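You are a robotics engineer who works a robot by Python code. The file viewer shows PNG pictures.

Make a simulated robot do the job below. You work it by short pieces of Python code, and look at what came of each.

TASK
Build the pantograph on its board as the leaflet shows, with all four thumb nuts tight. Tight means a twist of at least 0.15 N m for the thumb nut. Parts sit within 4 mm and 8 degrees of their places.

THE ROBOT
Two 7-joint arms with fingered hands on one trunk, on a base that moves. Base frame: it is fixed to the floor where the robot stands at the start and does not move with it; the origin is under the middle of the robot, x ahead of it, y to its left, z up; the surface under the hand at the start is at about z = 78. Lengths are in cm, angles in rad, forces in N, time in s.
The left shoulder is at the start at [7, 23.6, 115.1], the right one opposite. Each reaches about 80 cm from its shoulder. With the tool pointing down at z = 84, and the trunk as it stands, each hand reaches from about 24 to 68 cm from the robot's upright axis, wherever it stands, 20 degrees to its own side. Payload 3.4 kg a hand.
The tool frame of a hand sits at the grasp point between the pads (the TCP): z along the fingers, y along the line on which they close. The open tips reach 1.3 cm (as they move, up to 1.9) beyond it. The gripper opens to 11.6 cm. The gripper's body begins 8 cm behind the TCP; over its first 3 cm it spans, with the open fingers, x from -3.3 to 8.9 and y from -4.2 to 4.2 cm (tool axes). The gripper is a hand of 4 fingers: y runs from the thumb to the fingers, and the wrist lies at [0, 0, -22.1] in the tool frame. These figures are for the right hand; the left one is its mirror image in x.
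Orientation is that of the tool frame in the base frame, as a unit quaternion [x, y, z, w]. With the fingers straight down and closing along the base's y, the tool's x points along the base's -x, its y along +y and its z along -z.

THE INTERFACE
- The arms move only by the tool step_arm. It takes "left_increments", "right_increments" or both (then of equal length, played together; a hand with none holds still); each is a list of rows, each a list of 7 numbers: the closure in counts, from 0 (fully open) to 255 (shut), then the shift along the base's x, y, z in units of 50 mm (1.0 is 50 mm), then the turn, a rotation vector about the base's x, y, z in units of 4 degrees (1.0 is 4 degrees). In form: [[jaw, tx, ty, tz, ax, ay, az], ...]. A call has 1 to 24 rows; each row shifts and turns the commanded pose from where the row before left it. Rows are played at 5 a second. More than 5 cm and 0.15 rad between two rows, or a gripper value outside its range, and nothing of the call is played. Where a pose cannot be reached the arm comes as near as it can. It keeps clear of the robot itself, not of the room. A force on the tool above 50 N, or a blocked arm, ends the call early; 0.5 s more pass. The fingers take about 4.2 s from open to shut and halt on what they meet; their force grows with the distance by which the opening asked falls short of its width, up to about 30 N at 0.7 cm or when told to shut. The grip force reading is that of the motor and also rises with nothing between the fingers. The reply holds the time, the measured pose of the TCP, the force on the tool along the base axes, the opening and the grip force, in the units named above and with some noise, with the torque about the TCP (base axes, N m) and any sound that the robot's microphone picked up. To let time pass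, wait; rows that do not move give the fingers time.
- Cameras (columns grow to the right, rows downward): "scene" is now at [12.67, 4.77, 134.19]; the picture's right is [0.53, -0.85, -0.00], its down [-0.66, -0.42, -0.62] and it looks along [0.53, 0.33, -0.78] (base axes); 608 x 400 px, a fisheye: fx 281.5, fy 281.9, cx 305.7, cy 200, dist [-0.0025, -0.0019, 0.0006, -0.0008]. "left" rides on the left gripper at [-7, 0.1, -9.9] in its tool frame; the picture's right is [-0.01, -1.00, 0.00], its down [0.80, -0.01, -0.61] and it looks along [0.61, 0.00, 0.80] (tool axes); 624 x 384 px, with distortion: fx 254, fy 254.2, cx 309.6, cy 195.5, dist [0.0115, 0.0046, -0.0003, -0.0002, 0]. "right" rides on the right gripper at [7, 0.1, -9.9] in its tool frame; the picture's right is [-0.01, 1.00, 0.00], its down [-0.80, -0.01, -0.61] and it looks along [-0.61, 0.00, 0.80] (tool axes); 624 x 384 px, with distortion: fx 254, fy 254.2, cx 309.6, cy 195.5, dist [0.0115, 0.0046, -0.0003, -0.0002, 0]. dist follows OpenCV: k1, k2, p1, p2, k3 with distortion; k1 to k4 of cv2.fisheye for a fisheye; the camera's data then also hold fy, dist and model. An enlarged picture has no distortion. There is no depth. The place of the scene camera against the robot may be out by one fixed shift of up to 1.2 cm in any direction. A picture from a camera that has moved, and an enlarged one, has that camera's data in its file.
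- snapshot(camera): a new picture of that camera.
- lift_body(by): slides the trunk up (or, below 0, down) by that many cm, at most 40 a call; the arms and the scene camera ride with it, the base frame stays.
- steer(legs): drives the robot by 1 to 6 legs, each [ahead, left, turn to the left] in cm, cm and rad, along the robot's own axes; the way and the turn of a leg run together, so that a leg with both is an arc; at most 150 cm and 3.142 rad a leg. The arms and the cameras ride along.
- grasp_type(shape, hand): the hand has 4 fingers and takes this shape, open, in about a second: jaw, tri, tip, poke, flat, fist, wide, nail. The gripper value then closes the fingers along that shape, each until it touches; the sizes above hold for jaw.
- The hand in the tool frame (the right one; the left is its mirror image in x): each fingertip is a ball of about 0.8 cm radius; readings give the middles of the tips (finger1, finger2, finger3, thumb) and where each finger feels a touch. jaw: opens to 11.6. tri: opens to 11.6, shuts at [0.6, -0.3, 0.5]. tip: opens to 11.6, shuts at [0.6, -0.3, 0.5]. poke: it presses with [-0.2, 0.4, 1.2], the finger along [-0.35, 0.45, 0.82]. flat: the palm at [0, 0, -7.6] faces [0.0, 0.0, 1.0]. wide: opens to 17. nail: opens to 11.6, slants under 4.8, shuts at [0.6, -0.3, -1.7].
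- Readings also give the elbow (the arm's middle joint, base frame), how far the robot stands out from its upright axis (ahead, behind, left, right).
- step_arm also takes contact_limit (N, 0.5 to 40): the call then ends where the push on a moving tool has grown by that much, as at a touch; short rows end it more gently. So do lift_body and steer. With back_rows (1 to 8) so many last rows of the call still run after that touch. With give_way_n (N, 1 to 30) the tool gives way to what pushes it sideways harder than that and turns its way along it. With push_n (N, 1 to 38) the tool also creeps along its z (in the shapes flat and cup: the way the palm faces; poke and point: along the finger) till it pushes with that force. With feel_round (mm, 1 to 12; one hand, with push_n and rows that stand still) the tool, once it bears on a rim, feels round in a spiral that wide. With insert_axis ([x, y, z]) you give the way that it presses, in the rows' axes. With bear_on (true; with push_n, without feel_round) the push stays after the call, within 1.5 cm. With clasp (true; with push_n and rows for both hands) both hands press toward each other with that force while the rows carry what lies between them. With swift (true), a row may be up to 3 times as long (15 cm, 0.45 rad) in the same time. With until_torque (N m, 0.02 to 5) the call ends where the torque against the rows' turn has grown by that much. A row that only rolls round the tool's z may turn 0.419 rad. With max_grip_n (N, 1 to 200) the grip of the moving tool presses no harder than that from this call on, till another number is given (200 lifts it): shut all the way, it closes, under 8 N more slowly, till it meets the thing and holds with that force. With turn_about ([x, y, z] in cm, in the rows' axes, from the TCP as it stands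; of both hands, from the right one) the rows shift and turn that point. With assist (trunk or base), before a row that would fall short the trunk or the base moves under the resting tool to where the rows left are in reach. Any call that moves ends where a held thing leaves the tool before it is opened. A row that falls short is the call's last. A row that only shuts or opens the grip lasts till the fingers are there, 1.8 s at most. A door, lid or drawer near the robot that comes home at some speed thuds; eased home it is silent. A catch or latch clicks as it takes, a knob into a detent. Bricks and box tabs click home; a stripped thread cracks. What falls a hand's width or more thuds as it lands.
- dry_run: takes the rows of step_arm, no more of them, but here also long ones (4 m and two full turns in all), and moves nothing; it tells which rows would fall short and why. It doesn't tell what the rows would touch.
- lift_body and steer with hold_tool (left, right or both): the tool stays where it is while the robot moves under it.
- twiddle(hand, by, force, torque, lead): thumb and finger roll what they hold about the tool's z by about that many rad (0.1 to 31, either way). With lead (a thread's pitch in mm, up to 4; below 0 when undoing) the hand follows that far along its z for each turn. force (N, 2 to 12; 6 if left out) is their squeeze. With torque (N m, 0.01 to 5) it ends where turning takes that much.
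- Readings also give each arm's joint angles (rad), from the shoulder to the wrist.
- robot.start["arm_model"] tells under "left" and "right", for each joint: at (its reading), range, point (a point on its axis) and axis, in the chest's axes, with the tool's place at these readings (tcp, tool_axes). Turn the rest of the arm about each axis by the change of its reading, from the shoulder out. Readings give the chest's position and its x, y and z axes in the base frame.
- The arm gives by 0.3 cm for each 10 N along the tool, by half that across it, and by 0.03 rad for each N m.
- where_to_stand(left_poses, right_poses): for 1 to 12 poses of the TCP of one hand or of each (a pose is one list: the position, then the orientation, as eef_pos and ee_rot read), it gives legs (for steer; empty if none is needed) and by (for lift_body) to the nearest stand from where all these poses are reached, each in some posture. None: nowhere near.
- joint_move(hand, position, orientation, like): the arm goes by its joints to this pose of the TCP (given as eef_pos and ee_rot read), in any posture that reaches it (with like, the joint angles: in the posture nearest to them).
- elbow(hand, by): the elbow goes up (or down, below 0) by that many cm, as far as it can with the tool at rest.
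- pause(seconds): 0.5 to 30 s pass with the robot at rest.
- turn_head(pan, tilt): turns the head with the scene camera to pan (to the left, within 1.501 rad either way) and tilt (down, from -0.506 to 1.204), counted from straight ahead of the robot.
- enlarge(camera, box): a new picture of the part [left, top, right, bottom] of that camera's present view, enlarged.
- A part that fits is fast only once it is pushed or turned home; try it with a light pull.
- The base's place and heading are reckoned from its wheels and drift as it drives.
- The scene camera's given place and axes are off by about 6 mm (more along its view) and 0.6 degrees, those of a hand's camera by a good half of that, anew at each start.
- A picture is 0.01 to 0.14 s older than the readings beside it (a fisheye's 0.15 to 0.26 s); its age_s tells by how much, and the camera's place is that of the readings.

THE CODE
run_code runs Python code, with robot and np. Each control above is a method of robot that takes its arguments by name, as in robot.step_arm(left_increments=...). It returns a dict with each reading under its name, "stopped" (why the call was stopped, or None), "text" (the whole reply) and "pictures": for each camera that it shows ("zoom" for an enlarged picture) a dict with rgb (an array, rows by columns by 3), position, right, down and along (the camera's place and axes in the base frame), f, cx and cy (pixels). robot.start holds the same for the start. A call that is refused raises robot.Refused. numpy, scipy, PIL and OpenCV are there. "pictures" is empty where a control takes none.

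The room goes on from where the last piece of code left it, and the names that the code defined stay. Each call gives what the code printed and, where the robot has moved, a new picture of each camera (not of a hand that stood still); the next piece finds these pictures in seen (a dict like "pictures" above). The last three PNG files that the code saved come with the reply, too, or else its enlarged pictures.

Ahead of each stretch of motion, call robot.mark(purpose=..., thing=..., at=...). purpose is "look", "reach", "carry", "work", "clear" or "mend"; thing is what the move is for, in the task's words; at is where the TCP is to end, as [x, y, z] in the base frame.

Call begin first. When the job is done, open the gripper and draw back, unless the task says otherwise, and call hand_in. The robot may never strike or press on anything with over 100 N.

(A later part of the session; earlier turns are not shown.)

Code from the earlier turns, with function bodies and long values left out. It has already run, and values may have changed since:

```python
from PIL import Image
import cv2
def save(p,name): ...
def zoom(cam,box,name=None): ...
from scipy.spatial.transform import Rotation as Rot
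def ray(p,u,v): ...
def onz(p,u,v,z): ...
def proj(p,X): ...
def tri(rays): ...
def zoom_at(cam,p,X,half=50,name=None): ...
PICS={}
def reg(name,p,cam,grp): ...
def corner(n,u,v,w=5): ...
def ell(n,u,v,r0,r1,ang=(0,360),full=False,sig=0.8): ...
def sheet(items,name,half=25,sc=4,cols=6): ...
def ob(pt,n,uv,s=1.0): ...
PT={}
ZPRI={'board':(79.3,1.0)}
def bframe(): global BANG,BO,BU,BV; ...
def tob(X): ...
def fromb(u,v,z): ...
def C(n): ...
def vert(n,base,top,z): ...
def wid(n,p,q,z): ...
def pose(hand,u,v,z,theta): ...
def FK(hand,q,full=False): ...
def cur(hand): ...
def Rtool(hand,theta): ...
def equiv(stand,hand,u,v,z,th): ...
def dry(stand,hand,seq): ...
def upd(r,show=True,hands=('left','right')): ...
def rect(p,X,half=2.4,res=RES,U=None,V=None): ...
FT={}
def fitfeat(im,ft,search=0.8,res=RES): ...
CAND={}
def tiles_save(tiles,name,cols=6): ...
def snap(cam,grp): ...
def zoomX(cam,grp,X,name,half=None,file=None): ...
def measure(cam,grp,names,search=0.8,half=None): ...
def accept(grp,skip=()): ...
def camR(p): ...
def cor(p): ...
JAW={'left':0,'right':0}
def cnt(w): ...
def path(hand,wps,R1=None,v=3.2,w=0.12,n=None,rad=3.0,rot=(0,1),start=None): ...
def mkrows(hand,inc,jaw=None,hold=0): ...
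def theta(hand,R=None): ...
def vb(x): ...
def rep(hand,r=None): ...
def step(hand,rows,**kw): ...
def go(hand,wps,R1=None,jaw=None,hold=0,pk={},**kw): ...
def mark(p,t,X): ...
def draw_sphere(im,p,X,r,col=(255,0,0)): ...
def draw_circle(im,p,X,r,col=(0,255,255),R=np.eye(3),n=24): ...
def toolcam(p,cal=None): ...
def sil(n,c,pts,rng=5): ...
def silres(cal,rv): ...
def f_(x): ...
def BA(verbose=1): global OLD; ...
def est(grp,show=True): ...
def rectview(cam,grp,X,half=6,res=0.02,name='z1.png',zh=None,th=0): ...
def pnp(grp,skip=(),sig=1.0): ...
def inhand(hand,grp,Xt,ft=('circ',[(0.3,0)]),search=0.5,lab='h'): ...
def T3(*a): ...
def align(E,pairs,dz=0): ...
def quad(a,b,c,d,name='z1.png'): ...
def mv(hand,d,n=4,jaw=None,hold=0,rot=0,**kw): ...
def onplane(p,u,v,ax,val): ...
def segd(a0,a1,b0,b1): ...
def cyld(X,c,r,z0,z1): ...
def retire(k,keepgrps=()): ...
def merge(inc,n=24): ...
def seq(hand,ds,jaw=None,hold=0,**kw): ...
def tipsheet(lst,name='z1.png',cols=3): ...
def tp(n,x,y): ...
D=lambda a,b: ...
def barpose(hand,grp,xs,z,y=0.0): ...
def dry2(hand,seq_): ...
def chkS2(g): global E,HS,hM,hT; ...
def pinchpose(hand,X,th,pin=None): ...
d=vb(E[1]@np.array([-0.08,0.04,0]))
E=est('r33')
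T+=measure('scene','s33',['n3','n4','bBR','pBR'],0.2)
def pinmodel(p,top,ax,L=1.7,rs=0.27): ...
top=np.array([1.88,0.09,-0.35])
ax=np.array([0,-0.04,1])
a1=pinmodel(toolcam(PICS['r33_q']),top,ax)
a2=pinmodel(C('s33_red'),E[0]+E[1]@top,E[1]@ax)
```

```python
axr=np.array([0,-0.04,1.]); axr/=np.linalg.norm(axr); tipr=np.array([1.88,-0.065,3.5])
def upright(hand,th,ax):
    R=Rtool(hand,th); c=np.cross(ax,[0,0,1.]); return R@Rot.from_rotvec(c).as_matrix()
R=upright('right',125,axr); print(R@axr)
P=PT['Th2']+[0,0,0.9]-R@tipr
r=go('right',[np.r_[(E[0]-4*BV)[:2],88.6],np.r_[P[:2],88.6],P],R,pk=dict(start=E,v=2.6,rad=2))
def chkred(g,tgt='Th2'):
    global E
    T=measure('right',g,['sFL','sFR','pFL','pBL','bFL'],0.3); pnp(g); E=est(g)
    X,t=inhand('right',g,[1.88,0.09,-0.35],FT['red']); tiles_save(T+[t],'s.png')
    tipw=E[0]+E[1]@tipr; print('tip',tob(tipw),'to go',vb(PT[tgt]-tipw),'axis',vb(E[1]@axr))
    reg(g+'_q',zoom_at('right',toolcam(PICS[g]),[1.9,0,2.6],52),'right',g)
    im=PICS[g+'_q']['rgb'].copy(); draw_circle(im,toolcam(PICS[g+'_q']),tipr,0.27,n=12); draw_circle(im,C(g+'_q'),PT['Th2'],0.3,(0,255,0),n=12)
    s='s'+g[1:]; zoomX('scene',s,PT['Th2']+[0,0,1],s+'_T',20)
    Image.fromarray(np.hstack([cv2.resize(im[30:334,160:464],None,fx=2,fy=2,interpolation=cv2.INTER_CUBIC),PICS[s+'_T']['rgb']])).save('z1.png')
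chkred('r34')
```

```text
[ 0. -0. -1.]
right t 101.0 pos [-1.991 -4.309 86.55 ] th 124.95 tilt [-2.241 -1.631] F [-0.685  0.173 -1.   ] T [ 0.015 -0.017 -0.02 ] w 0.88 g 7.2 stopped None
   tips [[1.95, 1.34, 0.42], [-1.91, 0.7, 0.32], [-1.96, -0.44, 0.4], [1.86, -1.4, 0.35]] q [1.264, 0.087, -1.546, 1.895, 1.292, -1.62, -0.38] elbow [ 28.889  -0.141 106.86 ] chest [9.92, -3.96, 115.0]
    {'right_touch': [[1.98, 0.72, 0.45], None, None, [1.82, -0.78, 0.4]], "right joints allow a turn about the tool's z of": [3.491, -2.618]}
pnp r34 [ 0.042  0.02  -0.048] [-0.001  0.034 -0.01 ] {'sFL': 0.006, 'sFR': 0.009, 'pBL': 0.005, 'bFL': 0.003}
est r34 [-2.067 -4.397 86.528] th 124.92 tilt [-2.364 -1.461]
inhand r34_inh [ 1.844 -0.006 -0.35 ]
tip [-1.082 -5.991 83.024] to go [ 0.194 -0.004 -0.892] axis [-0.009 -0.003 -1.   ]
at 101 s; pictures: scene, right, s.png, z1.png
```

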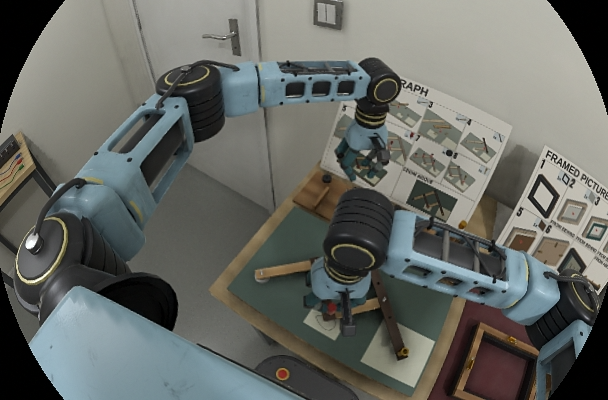

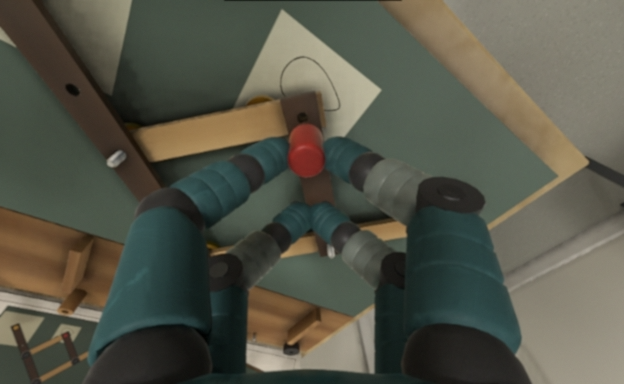

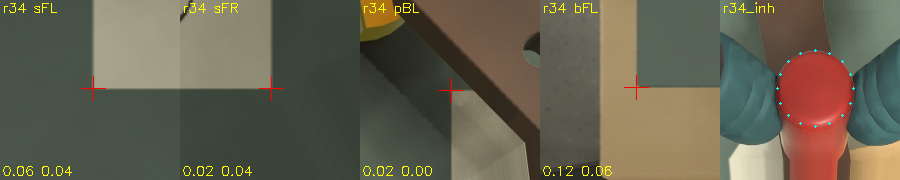

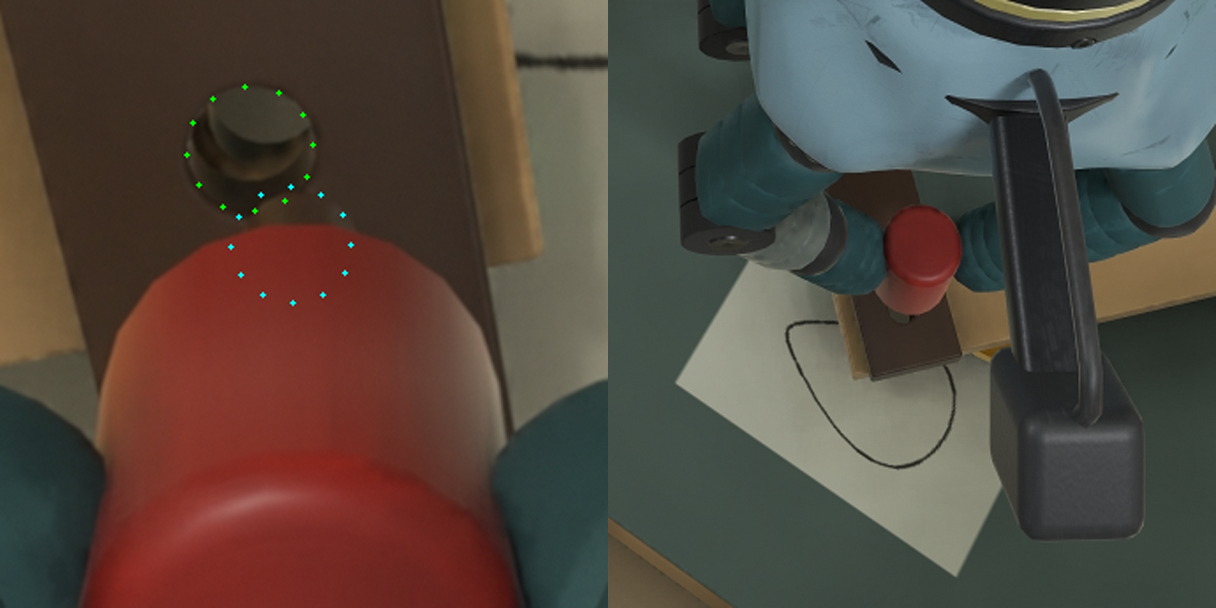

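```python
accept('r34')
tipr=np.array([1.87,-0.035,3.5]); axr=np.array([0.005,-0.008,1.])
R=Rtool('right',125); aim=PT['Th2']+np.r_[0.25*(PT['Th']-PT['Th2'])[:2],0.2]
P=aim-R@tipr
r=go('right',[P],R,pk=dict(start=E,n=4))
chkred('r35')
```

```text
right t 102.1 pos [-2.    -4.436 85.9  ] th 124.90 tilt [ 0.367 -0.19 ] F [-0.882  1.011 -0.8  ] T [-0.02  0.03  0.02] w 0.88 g 7.0 stopped None
   tips [[1.95, 1.34, 0.42], [-1.91, 0.7, 0.32], [-1.96, -0.44, 0.4], [1.86, -1.4, 0.35]] q [1.269, 0.054, -1.576, 1.871, 1.278, -1.644, -0.365] elbow [ 28.03   -0.048 107.   ] chest [9.91, -3.96, 115.0]
    {'right_touch': [[1.89, 0.74, 0.43], None, None, [1.87, -0.81, 0.43]], "right joints allow a turn about the tool's z of": [3.491, -2.618]}
pnp r35 [ 0.15   0.045 -0.03 ] [-0.027  0.089  0.05 ] {'sFL': 0.007, 'sFR': 0.002, 'pBL': 0.008, 'bFL': 0.013}
est r35 [-1.962 -4.437 85.835] th 124.94 tilt [ 0.177 -0.138]
inhand r35_inh [ 1.844 -0.006 -0.35 ]
tip [-0.852 -5.959 82.342] to go [-0.036 -0.036 -0.21 ] axis [ 0.013 -0.002 -1.   ]
at 102 s; pictures: scene, right, s.png, z1.png
```

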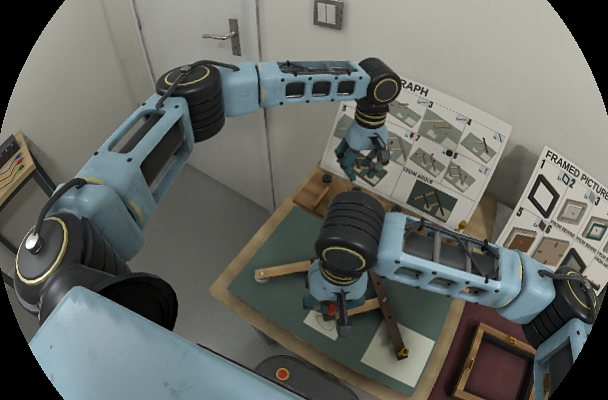

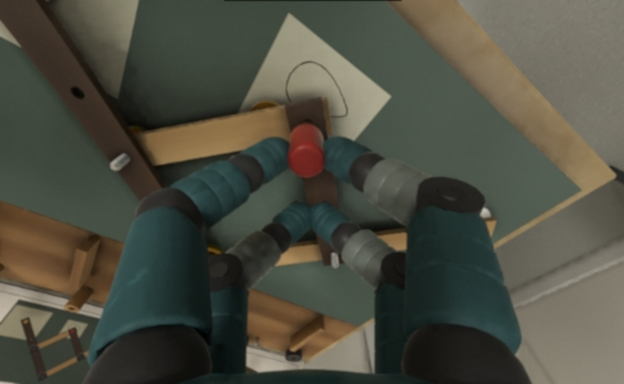

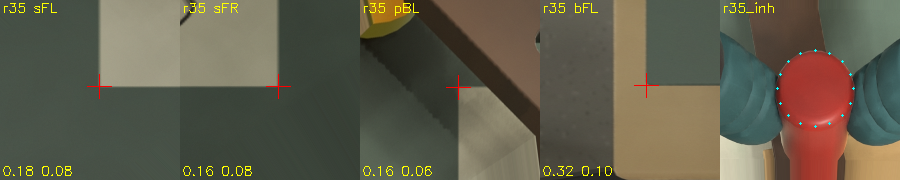

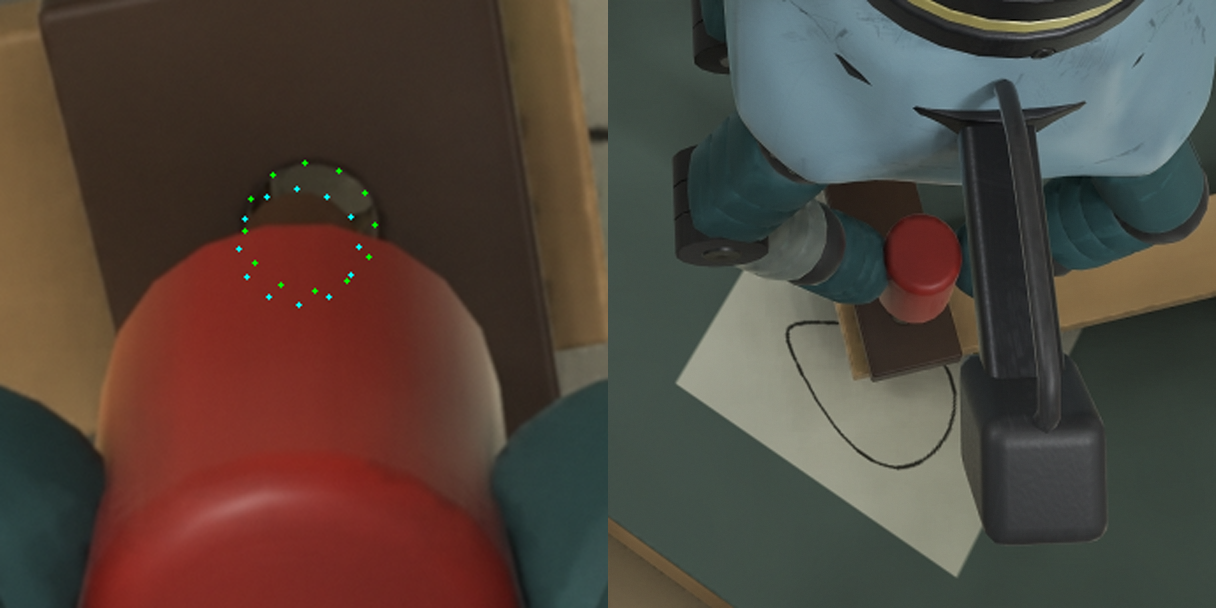

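```python
accept('r35')
r=seq('right',[(-0.05,-0.05,-0.05),(0,0,-0.15),(0,0,-0.15),(0,0,-0.15),(-0.09,-0.05,-0.08)],contact_limit=2.5)
chkred('r36','Th')
```

```text
right t 103.6 pos [-2.034 -4.519 85.34 ] th 124.90 tilt [ 0.468 -0.064] F [ 0.   0.  -0.3] T [-0.032  0.002 -0.04 ] w 0.77 g 7.3 stopped None
   tips [[1.9, 1.38, 0.4], [-1.91, 0.7, 0.32], [-1.96, -0.44, 0.4], [1.93, -1.32, 0.39]] q [1.262, 0.051, -1.587, 1.869, 1.265, -1.635, -0.361] elbow [ 28.093  -0.29  106.65 ] chest [9.91, -3.95, 115.0]
    {'right_touch': [[1.82, 0.88, 0.38], None, None, [1.9, -0.82, 0.4]], "right joints allow a turn about the tool's z of": [3.491, -2.618]}
pnp r36 [ 0.036 -0.111 -0.034] [0.021 0.039 0.045] {'sFL': 0.004, 'sFR': 0.006, 'pBL': 0.016, 'bFL': 0.008}
est r36 [-2.023 -4.606 85.288] th 124.93 tilt [ 0.274 -0.029]
inhand r36_inh [ 1.872  0.068 -0.35 ]
tip [-0.907 -6.121 81.794] to go [-0.082  0.067 -0.187] axis [ 0.014 -0.    -1.   ]
at 104 s; pictures: scene, right, s.png, z1.png
```

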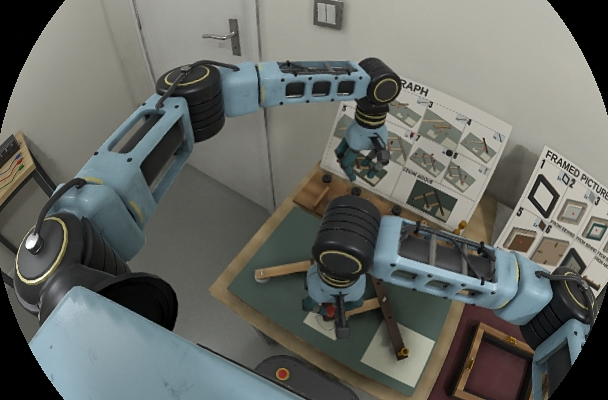

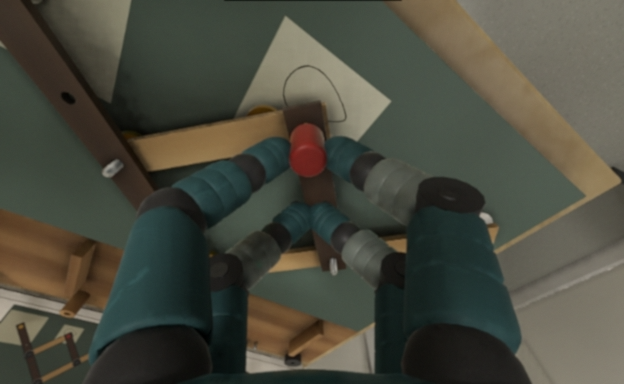

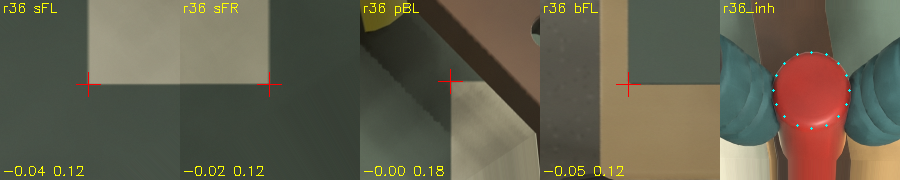

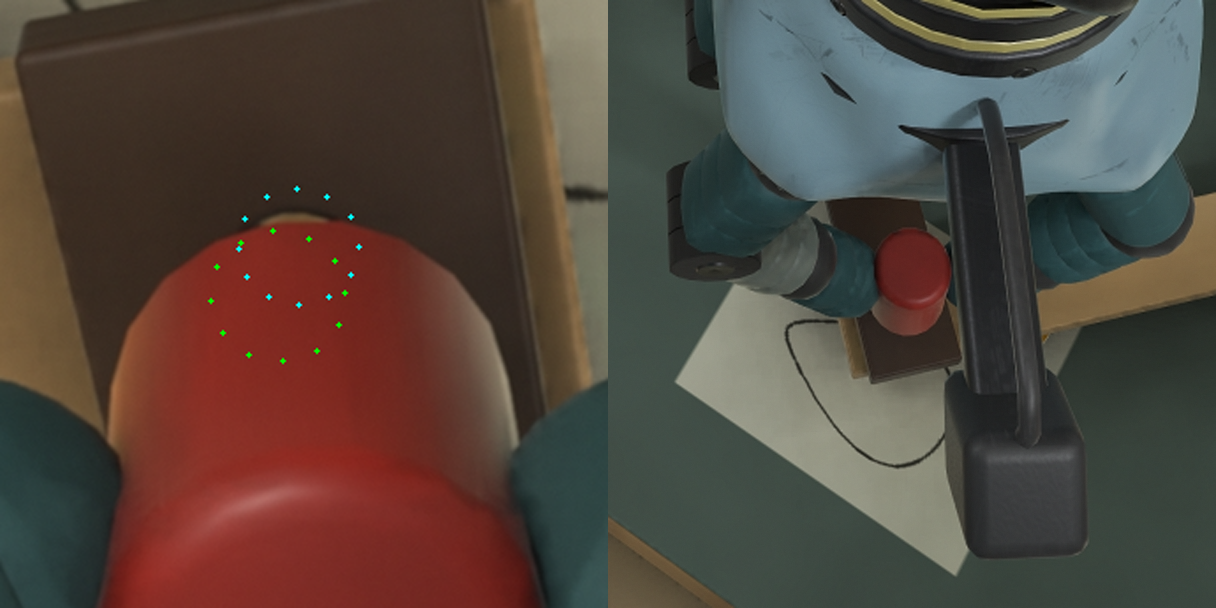

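```python
accept('r36')
r=seq('right',[(-0.09,0.05,0),(0,0,-0.1)]+[(0,0,-0.16)]*8,contact_limit=3)
chkred('r37','Th')
```

```text
right t 106.0 pos [-2.081 -4.37  83.97 ] th 124.90 tilt [0.342 0.038] F [0.396 0.702 0.   ] T [-0.022 -0.002  0.01 ] w 0.77 g 7.0 stopped None
   tips [[1.9, 1.38, 0.4], [-1.91, 0.7, 0.32], [-1.96, -0.44, 0.4], [1.93, -1.32, 0.39]] q [1.258, 0.047, -1.625, 1.847, 1.251, -1.597, -0.368] elbow [ 28.116  -0.05  106.49 ] chest [9.91, -3.96, 115.03]
    {'right_touch': [[1.86, 0.81, 0.43], None, None, [1.88, -0.87, 0.44]], "right joints allow a turn about the tool's z of": [3.665, -2.618]}
pnp r37 [ 0.127 -0.04   0.107] [ 0.001  0.069 -0.005] {'sFL': 0.006, 'sFR': 0.002, 'pBL': 0.014, 'bFL': 0.004}
est r37 [-2.15  -4.513 83.883] th 124.92 tilt [ 0.291 -0.068]
inhand r37_inh [ 1.856  0.054 -0.35 ]
tip [-1.033 -6.031 80.391] to go [ 0.044 -0.023  1.216] axis [ 0.014 -0.001 -1.   ]
at 106 s; pictures: scene, right, s.png, z1.png
```

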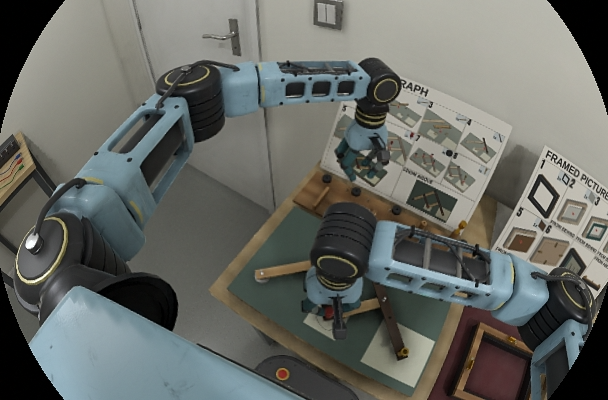

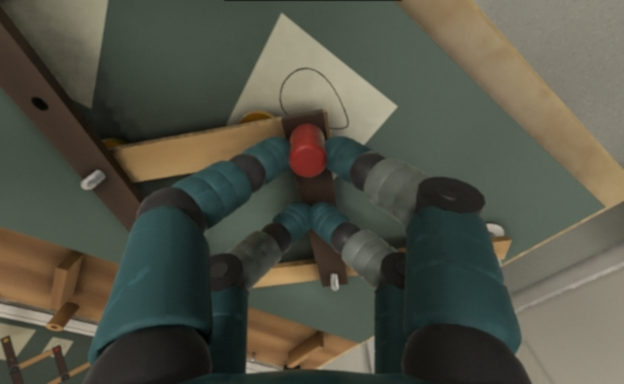

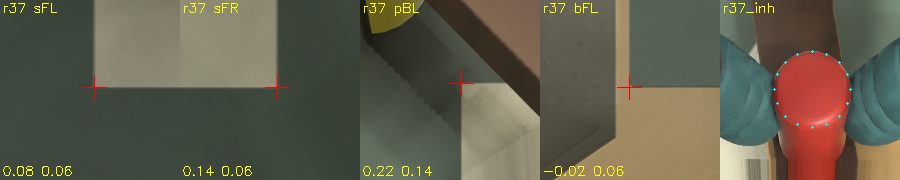

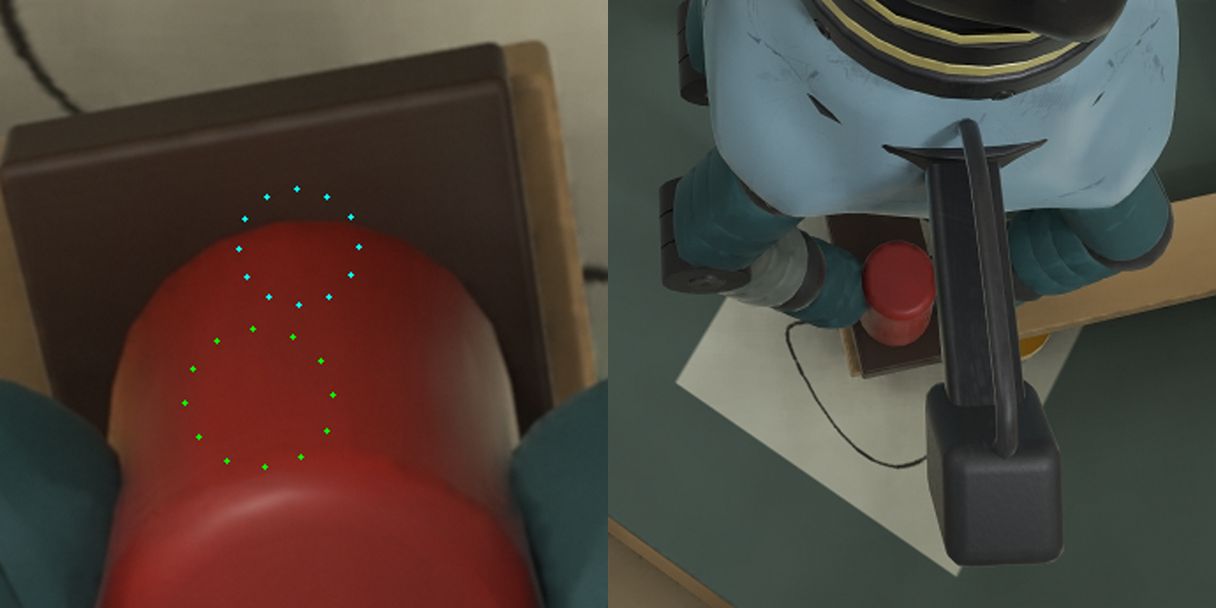

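```python
accept('r37')
r=seq('right',[(0.02,0,-0.1),(0,0,-0.1),(0,0,-0.1)],contact_limit=2.5)
chkred('r38','Th')
```

```text
right t 107.5 pos [-2.08 -4.5  83.84] th 124.90 tilt [ 0.367 -0.19 ] F [-0.168 -0.147  2.2  ] T [-0.051 -0.044  0.   ] w 0.77 g 7.0 stopped stopped in row 3 (right hand): the force on the tool changed by as much as was asked; the commanded pose now lies on the row's line, as far along as the tool got
   tips [[1.9, 1.38, 0.4], [-1.91, 0.7, 0.32], [-1.96, -0.44, 0.4], [1.93, -1.32, 0.39]] q [1.257, 0.045, -1.627, 1.845, 1.25, -1.595, -0.368] elbow [ 27.626  -0.163 106.21 ] chest [9.9, -3.97, 115.03]
    {'right_touch': [[1.93, 0.83, 0.46], None, None, [1.87, -0.76, 0.41]], "right joints allow a turn about the tool's z of": [3.665, -2.618], 'stopped in row 3 (right hand)': "the force on the tool changed by as much as was asked; the commanded pose now lies on the row's line, as far along as the tool got"}
pnp r38 [ 0.069 -0.027  0.012] [-0.     0.039  0.011] {'sFL': 0.007, 'sFR': 0.004, 'pBL': 0.006, 'bFL': 0.004}
est r38 [-2.165 -4.555 83.765] th 124.89 tilt [ 0.323 -0.271]
inhand r38_inh [ 1.852  0.068 -0.35 ]
tip [-1.047 -6.086 80.278] to go [0.058 0.032 1.329] axis [ 0.015 -0.004 -1.   ]
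at 107 s; pictures: scene, s.png, z1.png
```

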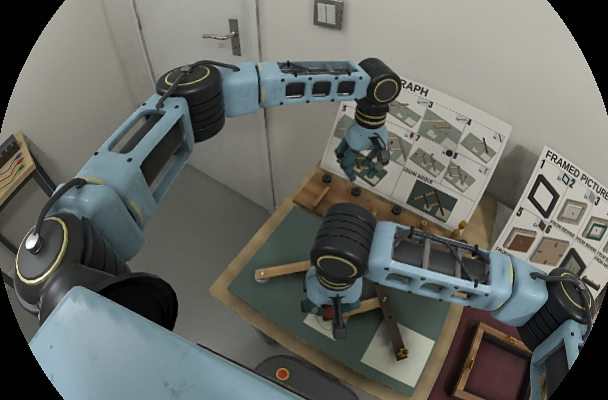

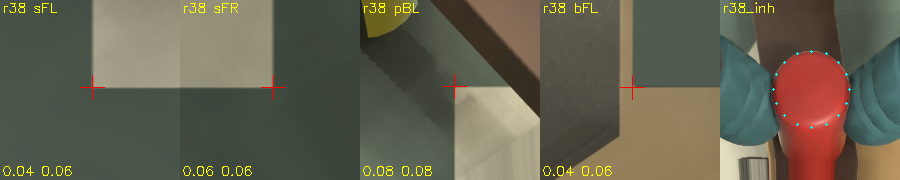

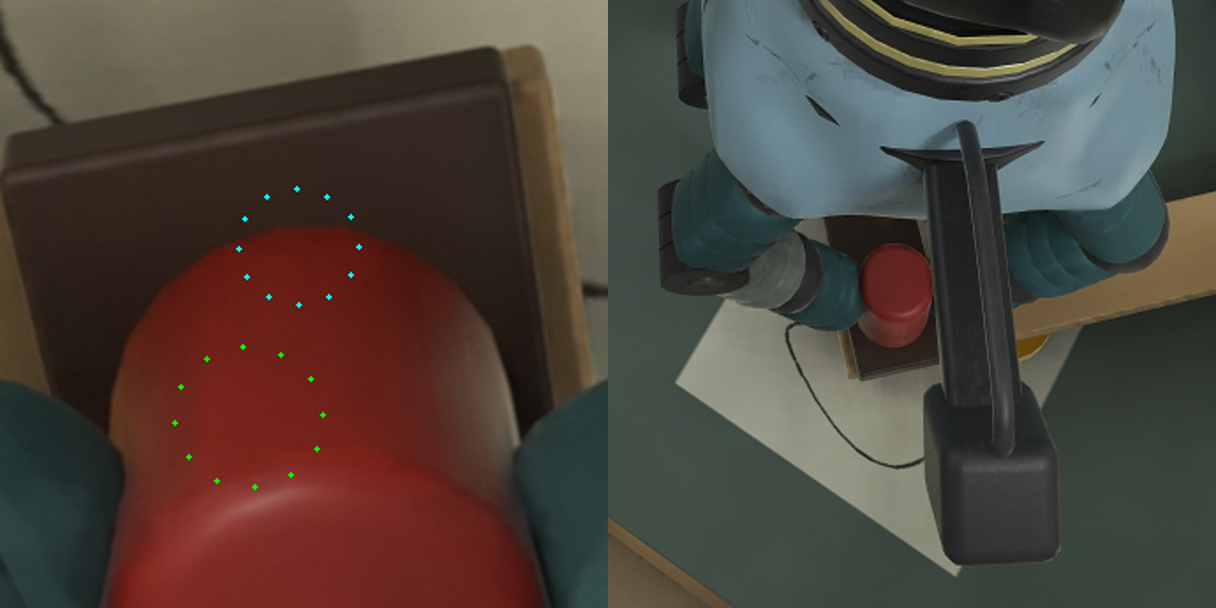

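```python
accept('r38')
mark('clear','red tracer pin',E[0]+[0,0,3])
step('right',mkrows('right',[],cnt(3.3),hold=1)+mkrows('right',path('right',[E[0]+[0,0,3]],start=E,n=3)))
FAR={'right':np.array([-1.9,0,0.42]),'left':np.array([1.9,0,0.42])}; NEAR={'right':np.array([1.9,0,0.42]),'left':np.array([-1.9,0,0.42])}
P,R=pinchpose('right',PT['n4']-[0,0,0.3],180,FAR['right'])
mark('reach','thumb nut',P)
r=go('right',[fromb(19,14,90.5),P+[0,0,9.5],P+[0,0,2.2]],R,pk=dict(n=20,rad=4,rot=(0,0.75)))
T=measure('right','r39',['n4','n3','n2','bBR','pBR','Q'],0.3); pnp('r39'); E=est('r39'); print('nut in tool',E[1].T@(PT['n4']-E[0]))
PT['redT']=fromb(-1.0,-6.05,84.15); FT['redT']=FT['red']
T+=measure('scene','s39',['bFL','sFL','pFL','bBL','pFR','n3','Q','redT'],0.2); tiles_save(T,'s.png',7)
tipsheet([('scene','s39','Btip'),('scene','s39','Atip'),('scene','s39','Mtip')],'z2.png')
```

```text
right t 109.6 pos [-2.191 -4.454 86.74 ] th 124.90 tilt [ 0.354 -0.076] F [-0.5    0.097 -0.1  ] T [-0.022 -0.002  0.02 ] w 3.32 g 0.1 stopped None
   tips [[1.86, 2.54, 0.49], [-1.95, 2.44, 0.38], [-1.88, -2.37, 0.47], [1.9, -2.43, 0.38]] q [1.295, 0.044, -1.566, 1.874, 1.304, -1.649, -0.354] elbow [ 27.665   0.221 107.45 ] chest [9.91, -3.95, 115.03]
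    {"right joints allow a turn about the tool's z of": [3.491, -2.618]}
right t 114.7 pos [21.477 25.002 82.54 ] th 180.00 tilt [-0.254 -0.032] F [-0.799 -0.104 -0.2  ] T [ 0.009 -0.004  0.03 ] w 3.35 g 0.0 stopped None
   tips [[1.9, 2.39, 0.47], [-1.89, 2.54, 0.36], [-1.88, -2.37, 0.47], [1.9, -2.43, 0.38]] q [1.335, 0.415, -1.499, 1.072, 1.396, -1.443, -2.477] elbow [ 38.095  -0.679 109.47 ] chest [10.08, -4.08, 115.05]
    {"right joints allow a turn about the tool's z of": [5.585, -0.524]}
pnp r39 [-0.081  0.111  0.072] [ 0.041 -0.022  0.061] {'n4': 0.033, 'n3': 0.317, 'n2': 0.063, 'bBR': 0.015}
est r39 [21.441 25.006 82.451] th 180.03 tilt [-0.178 -0.269]
nut in tool [-1.908 -0.079  2.206]
at 115 s; pictures: scene, right, s.png, z2.png
```

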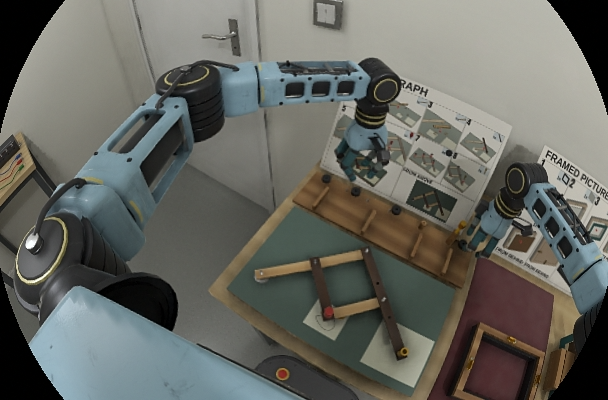

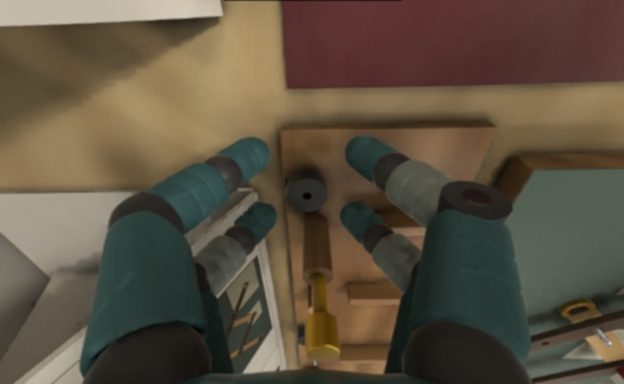

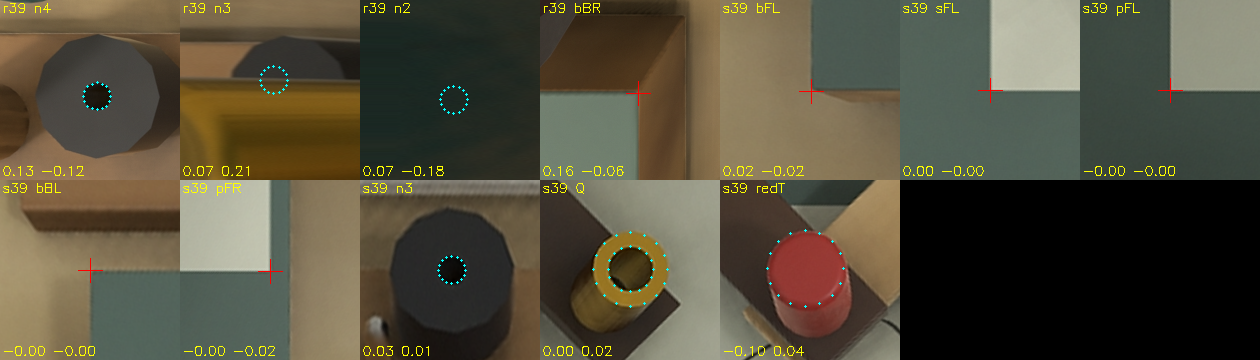

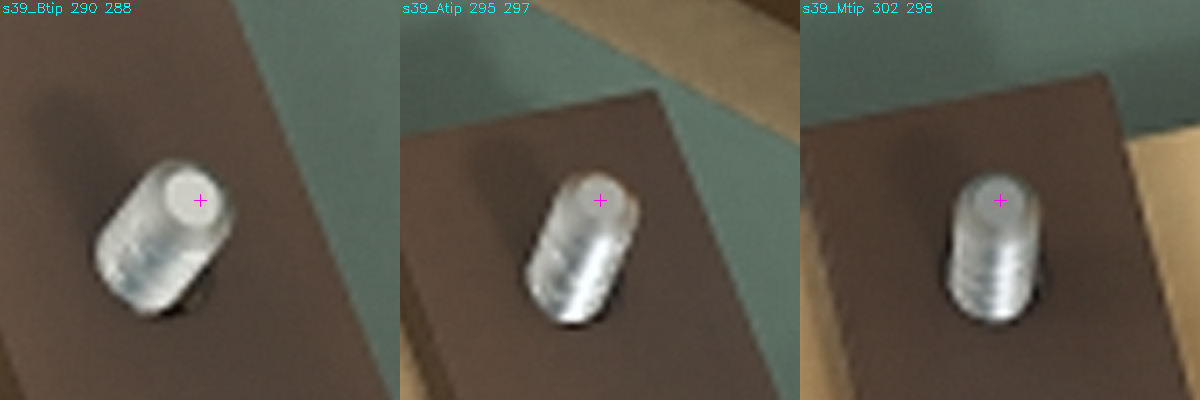

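```python
accept('r39',['n3','n2']); accept('s39'); ZPRI['redT']=(84.13,0.05)
for k in ('Atip','Btip','Mtip'): retire(k)
ob('Btip','s39_Btip',tp('s39_Btip',192,196)); ob('Atip','s39_Atip',tp('s39_Atip',600,198)); ob('Mtip','s39_Mtip',tp('s39_Mtip',997,202))
BA(0); E=est('r39')
def nutmodel(p,top,ax=(0,0,-1),th=1.1,im=None):
    im=p['rgb'].copy() if im is None else im; ax=np.array(ax,float); ax/=np.linalg.norm(ax); a_=np.cross(ax,[0.3,1,0]); a_/=np.linalg.norm(a_); R=np.stack([a_,np.cross(ax,a_),ax],1)
    draw_circle(im,p,top,1.21,R=R); draw_circle(im,p,top,0.26,R=R,n=10); draw_circle(im,p,top+th*ax,1.21,(255,255,0),R=R); return im
Image.fromarray(cv2.resize(nutmodel(C('r39_n4'),PT['n4']),None,fx=2,fy=2,interpolation=cv2.INTER_CUBIC)).save('z1.png')
print('rack corner'); T3(('r39',281,128),('s7_pen',1100-624,460),('r7_pen',725-624,765-608))
P,R=pinchpose('right',PT['n4']-[0,0,0.42],180,FAR['right'])
r=go('right',[P],R,pk=dict(start=E,n=7),contact_limit=2.5)
T=measure('right','r40',['n4','bBR'],0.3); pnp('r40'); E=est('r40'); print('nut in tool',E[1].T@(PT['n4']-E[0])); tiles_save(T,'s.png')
```

```text
est r39 [21.445 25.011 82.493] th 180.06 tilt [-0.243 -0.239]
rack corner
  tri [23.047 26.467 78.756] [0.07, 0.023, 0.061]
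right t 116.7 pos [21.339 25.06  80.23 ] th 180.10 tilt [-0.097  0.349] F [ 0.071 -0.353  0.6  ] T [0.013 0.005 0.   ] w 3.35 g 0.1 stopped None
   tips [[1.9, 2.39, 0.47], [-1.89, 2.54, 0.36], [-1.88, -2.37, 0.47], [1.9, -2.43, 0.38]] q [1.299, 0.401, -1.508, 1.045, 1.37, -1.396, -2.482] elbow [ 37.916  -0.646 108.43 ] chest [10.08, -4.08, 115.05]
    {"right joints allow a turn about the tool's z of": [5.585, -0.524]}
pnp r40 [ 0.022 -0.023  0.012] [0.007 0.005 0.016] {'n4': 0.008, 'bBR': 0.005}
est r40 [21.42  25.026 80.237] th 180.06 tilt [-0.162  0.381]
nut in tool [-1.915 -0.025 -0.02 ]
at 117 s; pictures: scene, right, z1.png, s.png
```

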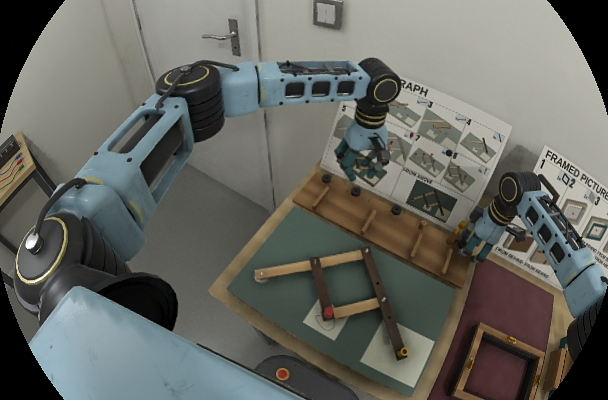

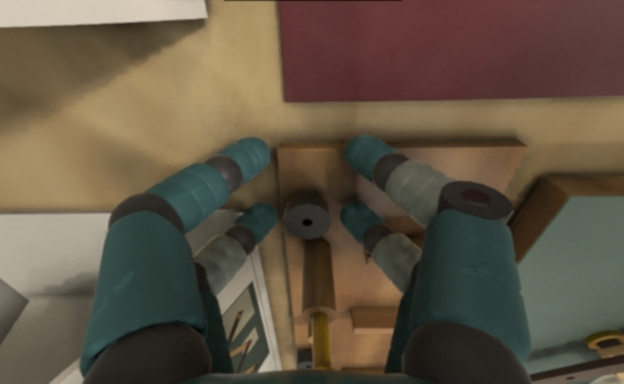

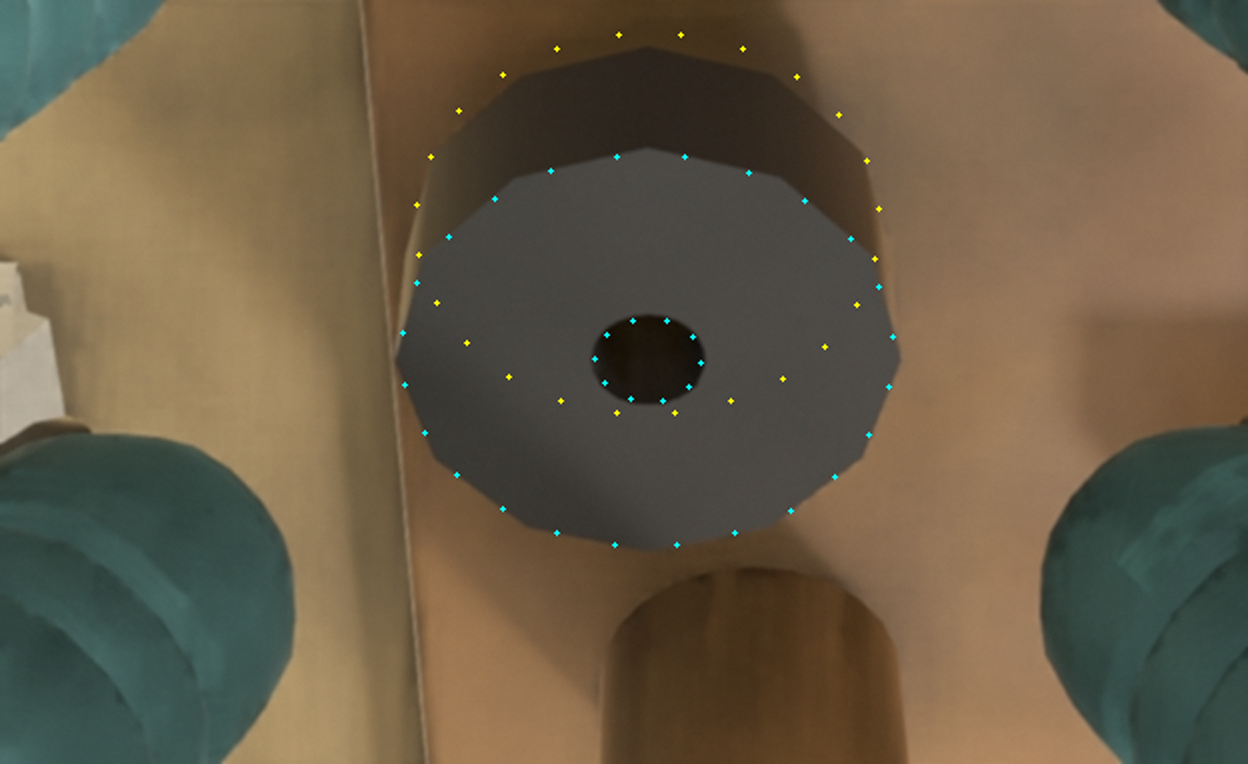

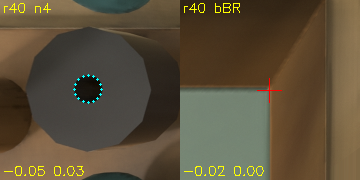

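```python
accept('r40')
r=step('right',mkrows('right',[],255,hold=3),max_grip_n=8)
NT,t=inhand('right','r41',[-1.9,0,-0.02],FT['n4'])
assert r['right_touch'][1] is not None and r['right_touch'][2] is not None
R=Rtool('right',215); P=PT['Btip']+[0,0,1.45+1.6]-R@NT
mark('carry','thumb nut',P-[0,0,1.7])
r=go('right',[E[0]+[0,0,4.5],fromb(19,17,87.2),np.r_[P[:2],87.2],P],R,pk=dict(start=E,v=2.4,rad=2,rot=(0.35,0.95)))
def chknut(hand,g,stud,marks,sc=True):
    global E,NT
    T=measure(hand,g,marks,0.3); pnp(g); E=est(g)
    NT,t=inhand(hand,g,NT,FT['n4'],0.4); tiles_save(T+[t],'s.png',8)
    bot=E[0]+E[1]@(NT+[0,0,1.45]); print('nut bottom',tob(bot),'to go',vb(PT[stud]-bot))
    reg(g+'_q',zoom_at(hand,toolcam(PICS[g]),NT+[0,0,1.3],65),hand,g)
    im=nutmodel(toolcam(PICS[g+'_q']),NT,(0,0,1),0.97); draw_circle(im,C(g+'_q'),PT[stud],0.15,(0,255,0),n=8)
    s='s'+g[1:]; zoomX('scene',s,PT[stud]+[0,0,1],s+'_T',20)
    Image.fromarray(np.hstack([cv2.resize(im[:380,122:502],(608,608),interpolation=cv2.INTER_CUBIC),PICS[s+'_T']['rgb']])).save('z1.png')
chknut('right','r42','Btip',['sFL','sFR','sBL','pFL','bBL','bFL'])
```

```text
right t 122.3 pos [21.304 25.053 80.27 ] th 180.10 tilt [-0.097  0.349] F [-0.353 -0.071 -0.8  ] T [ 0.002 -0.022 -0.01 ] w 0.85 g 3.4 stopped None
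   tips [[1.91, 0.56, 0.35], [-1.89, 2.05, 0.47], [-1.88, -1.8, 0.48], [1.79, -0.67, 0.42]] q [1.299, 0.4, -1.508, 1.045, 1.37, -1.398, -2.482] elbow [ 37.272  -0.976 108.01 ] chest [10.08, -4.08, 115.05]
    {'left_mean force': [-0.04, 0.03, 0.09], 'right_mean force': [0.05, 0.09, 0.2], 'right_touch': [None, [-1.89, 1.37, 0.47], [-1.8, -1.19, 0.43], None], "right joints allow a turn about the tool's z of": [5.585, -0.524]}
inhand r41_inh [-1.856  0.128 -0.02 ]
right t 128.5 pos [ 8.203  2.921 86.43 ] th 214.79 tilt [ 0.089 -0.072] F [ 0.534 -0.543  0.8  ] T [-0.002  0.022 -0.02 ] w 0.78 g 3.0 stopped None
   tips [[1.91, 0.56, 0.35], [-1.89, 2.05, 0.47], [-1.88, -1.8, 0.48], [1.79, -0.67, 0.42]] q [1.358, 0.436, -1.578, 1.979, 1.353, -1.562, -2.197] elbow [ 38.495  -0.71  109.35 ] chest [9.94, -3.98, 115.07]
    {'right_touch': [None, [-1.9, 1.32, 0.49], [-1.78, -1.25, 0.5], None], "right joints allow a turn about the tool's z of": [5.411, -0.698]}
pnp r42 [-0.048  0.044  0.131] [-0.184 -0.002 -0.113] {'sFL': 0.137, 'sFR': 0.26, 'sBL': 0.02, 'pFL': 0.219, 'bBL': 0.023, 'bFL': 0.057}
est r42 [ 8.151  2.965 86.199] th 214.87 tilt [ 0.025 -0.138]
inhand r42_inh [-1.854  0.126 -0.02 ]
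nut bottom [ 6.702  1.798 84.772] to go [ 0.063 -0.066 -1.552]
at 135 s; pictures: scene, right, s.png, z1.png
```

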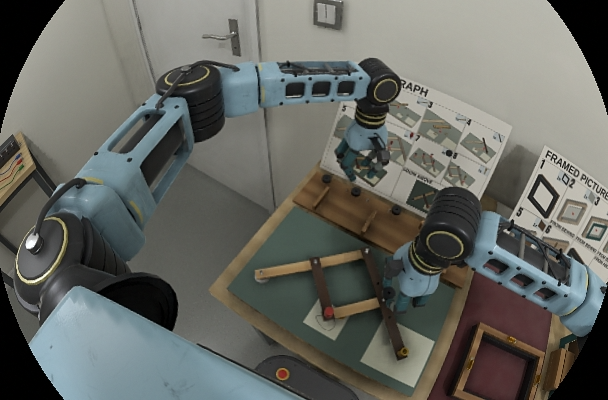

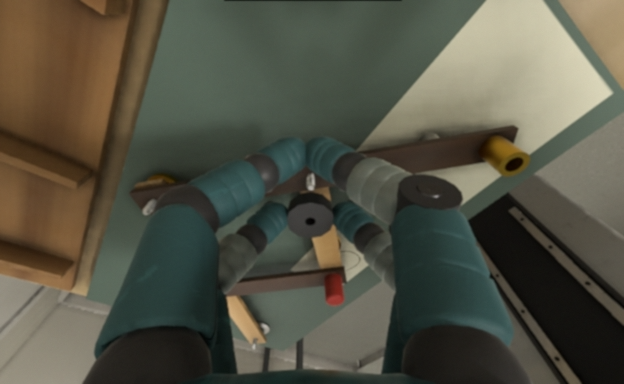

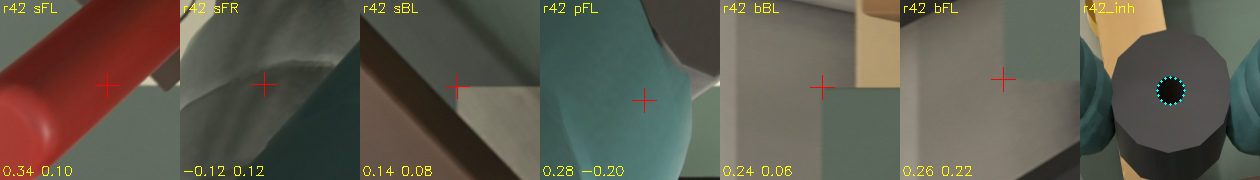

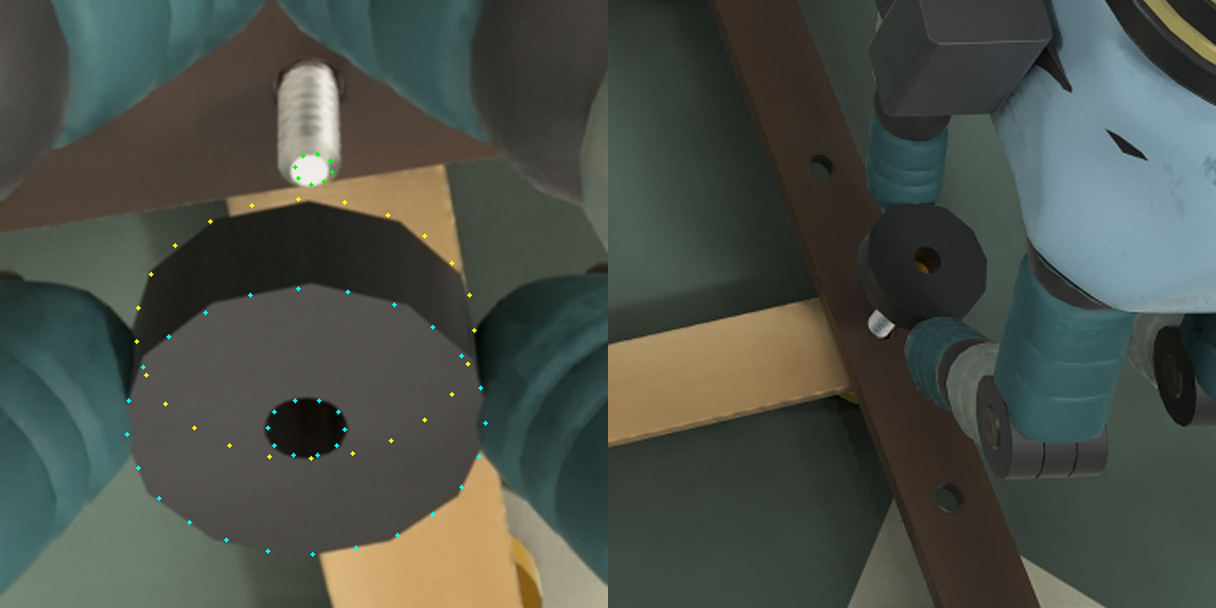

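```python
T=measure('right','r42',['Q','pFR','redT'],0.3)+measure('scene','s42',['bFL','sFL','pFL','bBL','pFR','Q'],0.2); tiles_save(T,'s.png',9)
CAND[('r42','Btip')]=('Btip','r42_q',122+309.5/1.6-0.2,170.5/1.6-0.2,2)
pnp('r42',['sFL','sFR','pFL']); pnp('s42'); E=est('r42')
bot=E[0]+E[1]@(NT+[0,0,1.45]); print('top',tob(E[0]+E[1]@NT),'nut bottom',tob(bot),'to go',vb(PT['Btip']-bot))
uv=proj(toolcam(PICS['r42_q']),NT); T3(('r42_q',*uv),('s42_T',319.5,260))
print(tob(PT['Btip']))
```

```text
pnp r42 [-0.033  0.063  0.036] [-0.091  0.051 -0.063] {'sBL': 0.007, 'bBL': 0.01, 'bFL': 0.037, 'Q': 0.005, 'pFR': 0.025, 'redT': 0.129, 'Btip': 0.004}
pnp s42 [ 0.003 -0.008  0.005] [-0.003 -0.     0.01 ] {'bFL': 0.015, 'sFL': 0.004, 'pFL': 0.003, 'bBL': 0.007, 'pFR': 0.017, 'Q': 0.017}
est r42 [ 8.214  2.976 86.275] th 214.86 tilt [ 0.143 -0.145]
top [ 6.764  1.813 86.294] nut bottom [ 6.768  1.809 84.844] to go [-0.002 -0.077 -1.624]
  tri [ 6.734  1.775 86.238] [0.014, 0.014]
[ 6.766  1.732 83.22 ]
at 142 s; pictures: s.png
```

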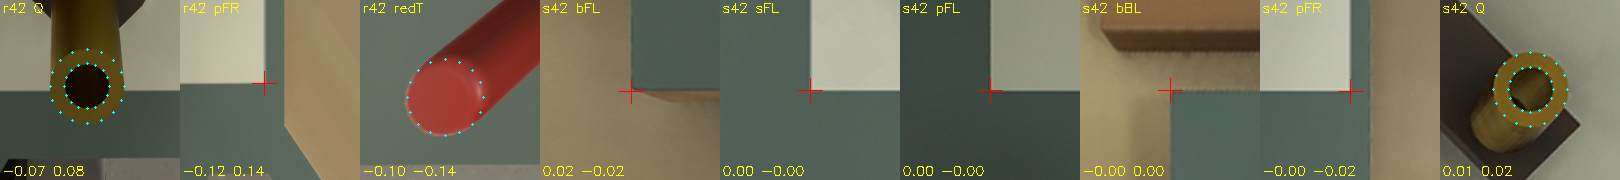

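```python
accept('r42',['sFL','sFR','pFL']); accept('s42'); ZPRI['redT']=(84.25,0.2)
r=seq('right',[(0.01,-0.06,-0.3),(0,0,-0.5),(0,0,-0.45),(0,0,-0.25)])
chknut('right','r43','Btip',['Q','pFR','bBL','bFL'])
```

```text
right t 145.1 pos [ 8.203  2.867 84.75 ] th 214.79 tilt [ 0.089 -0.072] F [-0.076 -0.185 -1.   ] T [-0.004 -0.009  0.02 ] w 0.76 g 2.7 stopped None
   tips [[1.91, 0.56, 0.35], [-1.89, 2.05, 0.47], [-1.88, -1.8, 0.48], [1.79, -0.67, 0.42]] q [1.333, 0.435, -1.6, 1.97, 1.319, -1.538, -2.199] elbow [ 38.764  -0.951 108.86 ] chest [9.94, -3.97, 115.07]
    {'right_touch': [None, [-1.87, 1.32, 0.49], [-1.81, -1.25, 0.53], None], "right joints allow a turn about the tool's z of": [5.411, -0.698]}
pnp r43 [-0.035 -0.003 -0.004] [-0.147 -0.001 -0.106] {'Q': 0.019, 'bBL': 0.006, 'bFL': 0.019}
est r43 [ 8.212  2.836 84.712] th 214.81 tilt [ 0.076 -0.113]
inhand r43_inh [-1.856  0.128 -0.02 ]
nut bottom [ 6.763  1.668 83.282] to go [ 0.002  0.064 -0.062]
at 150 s; pictures: scene, right, s.png, z1.png
```

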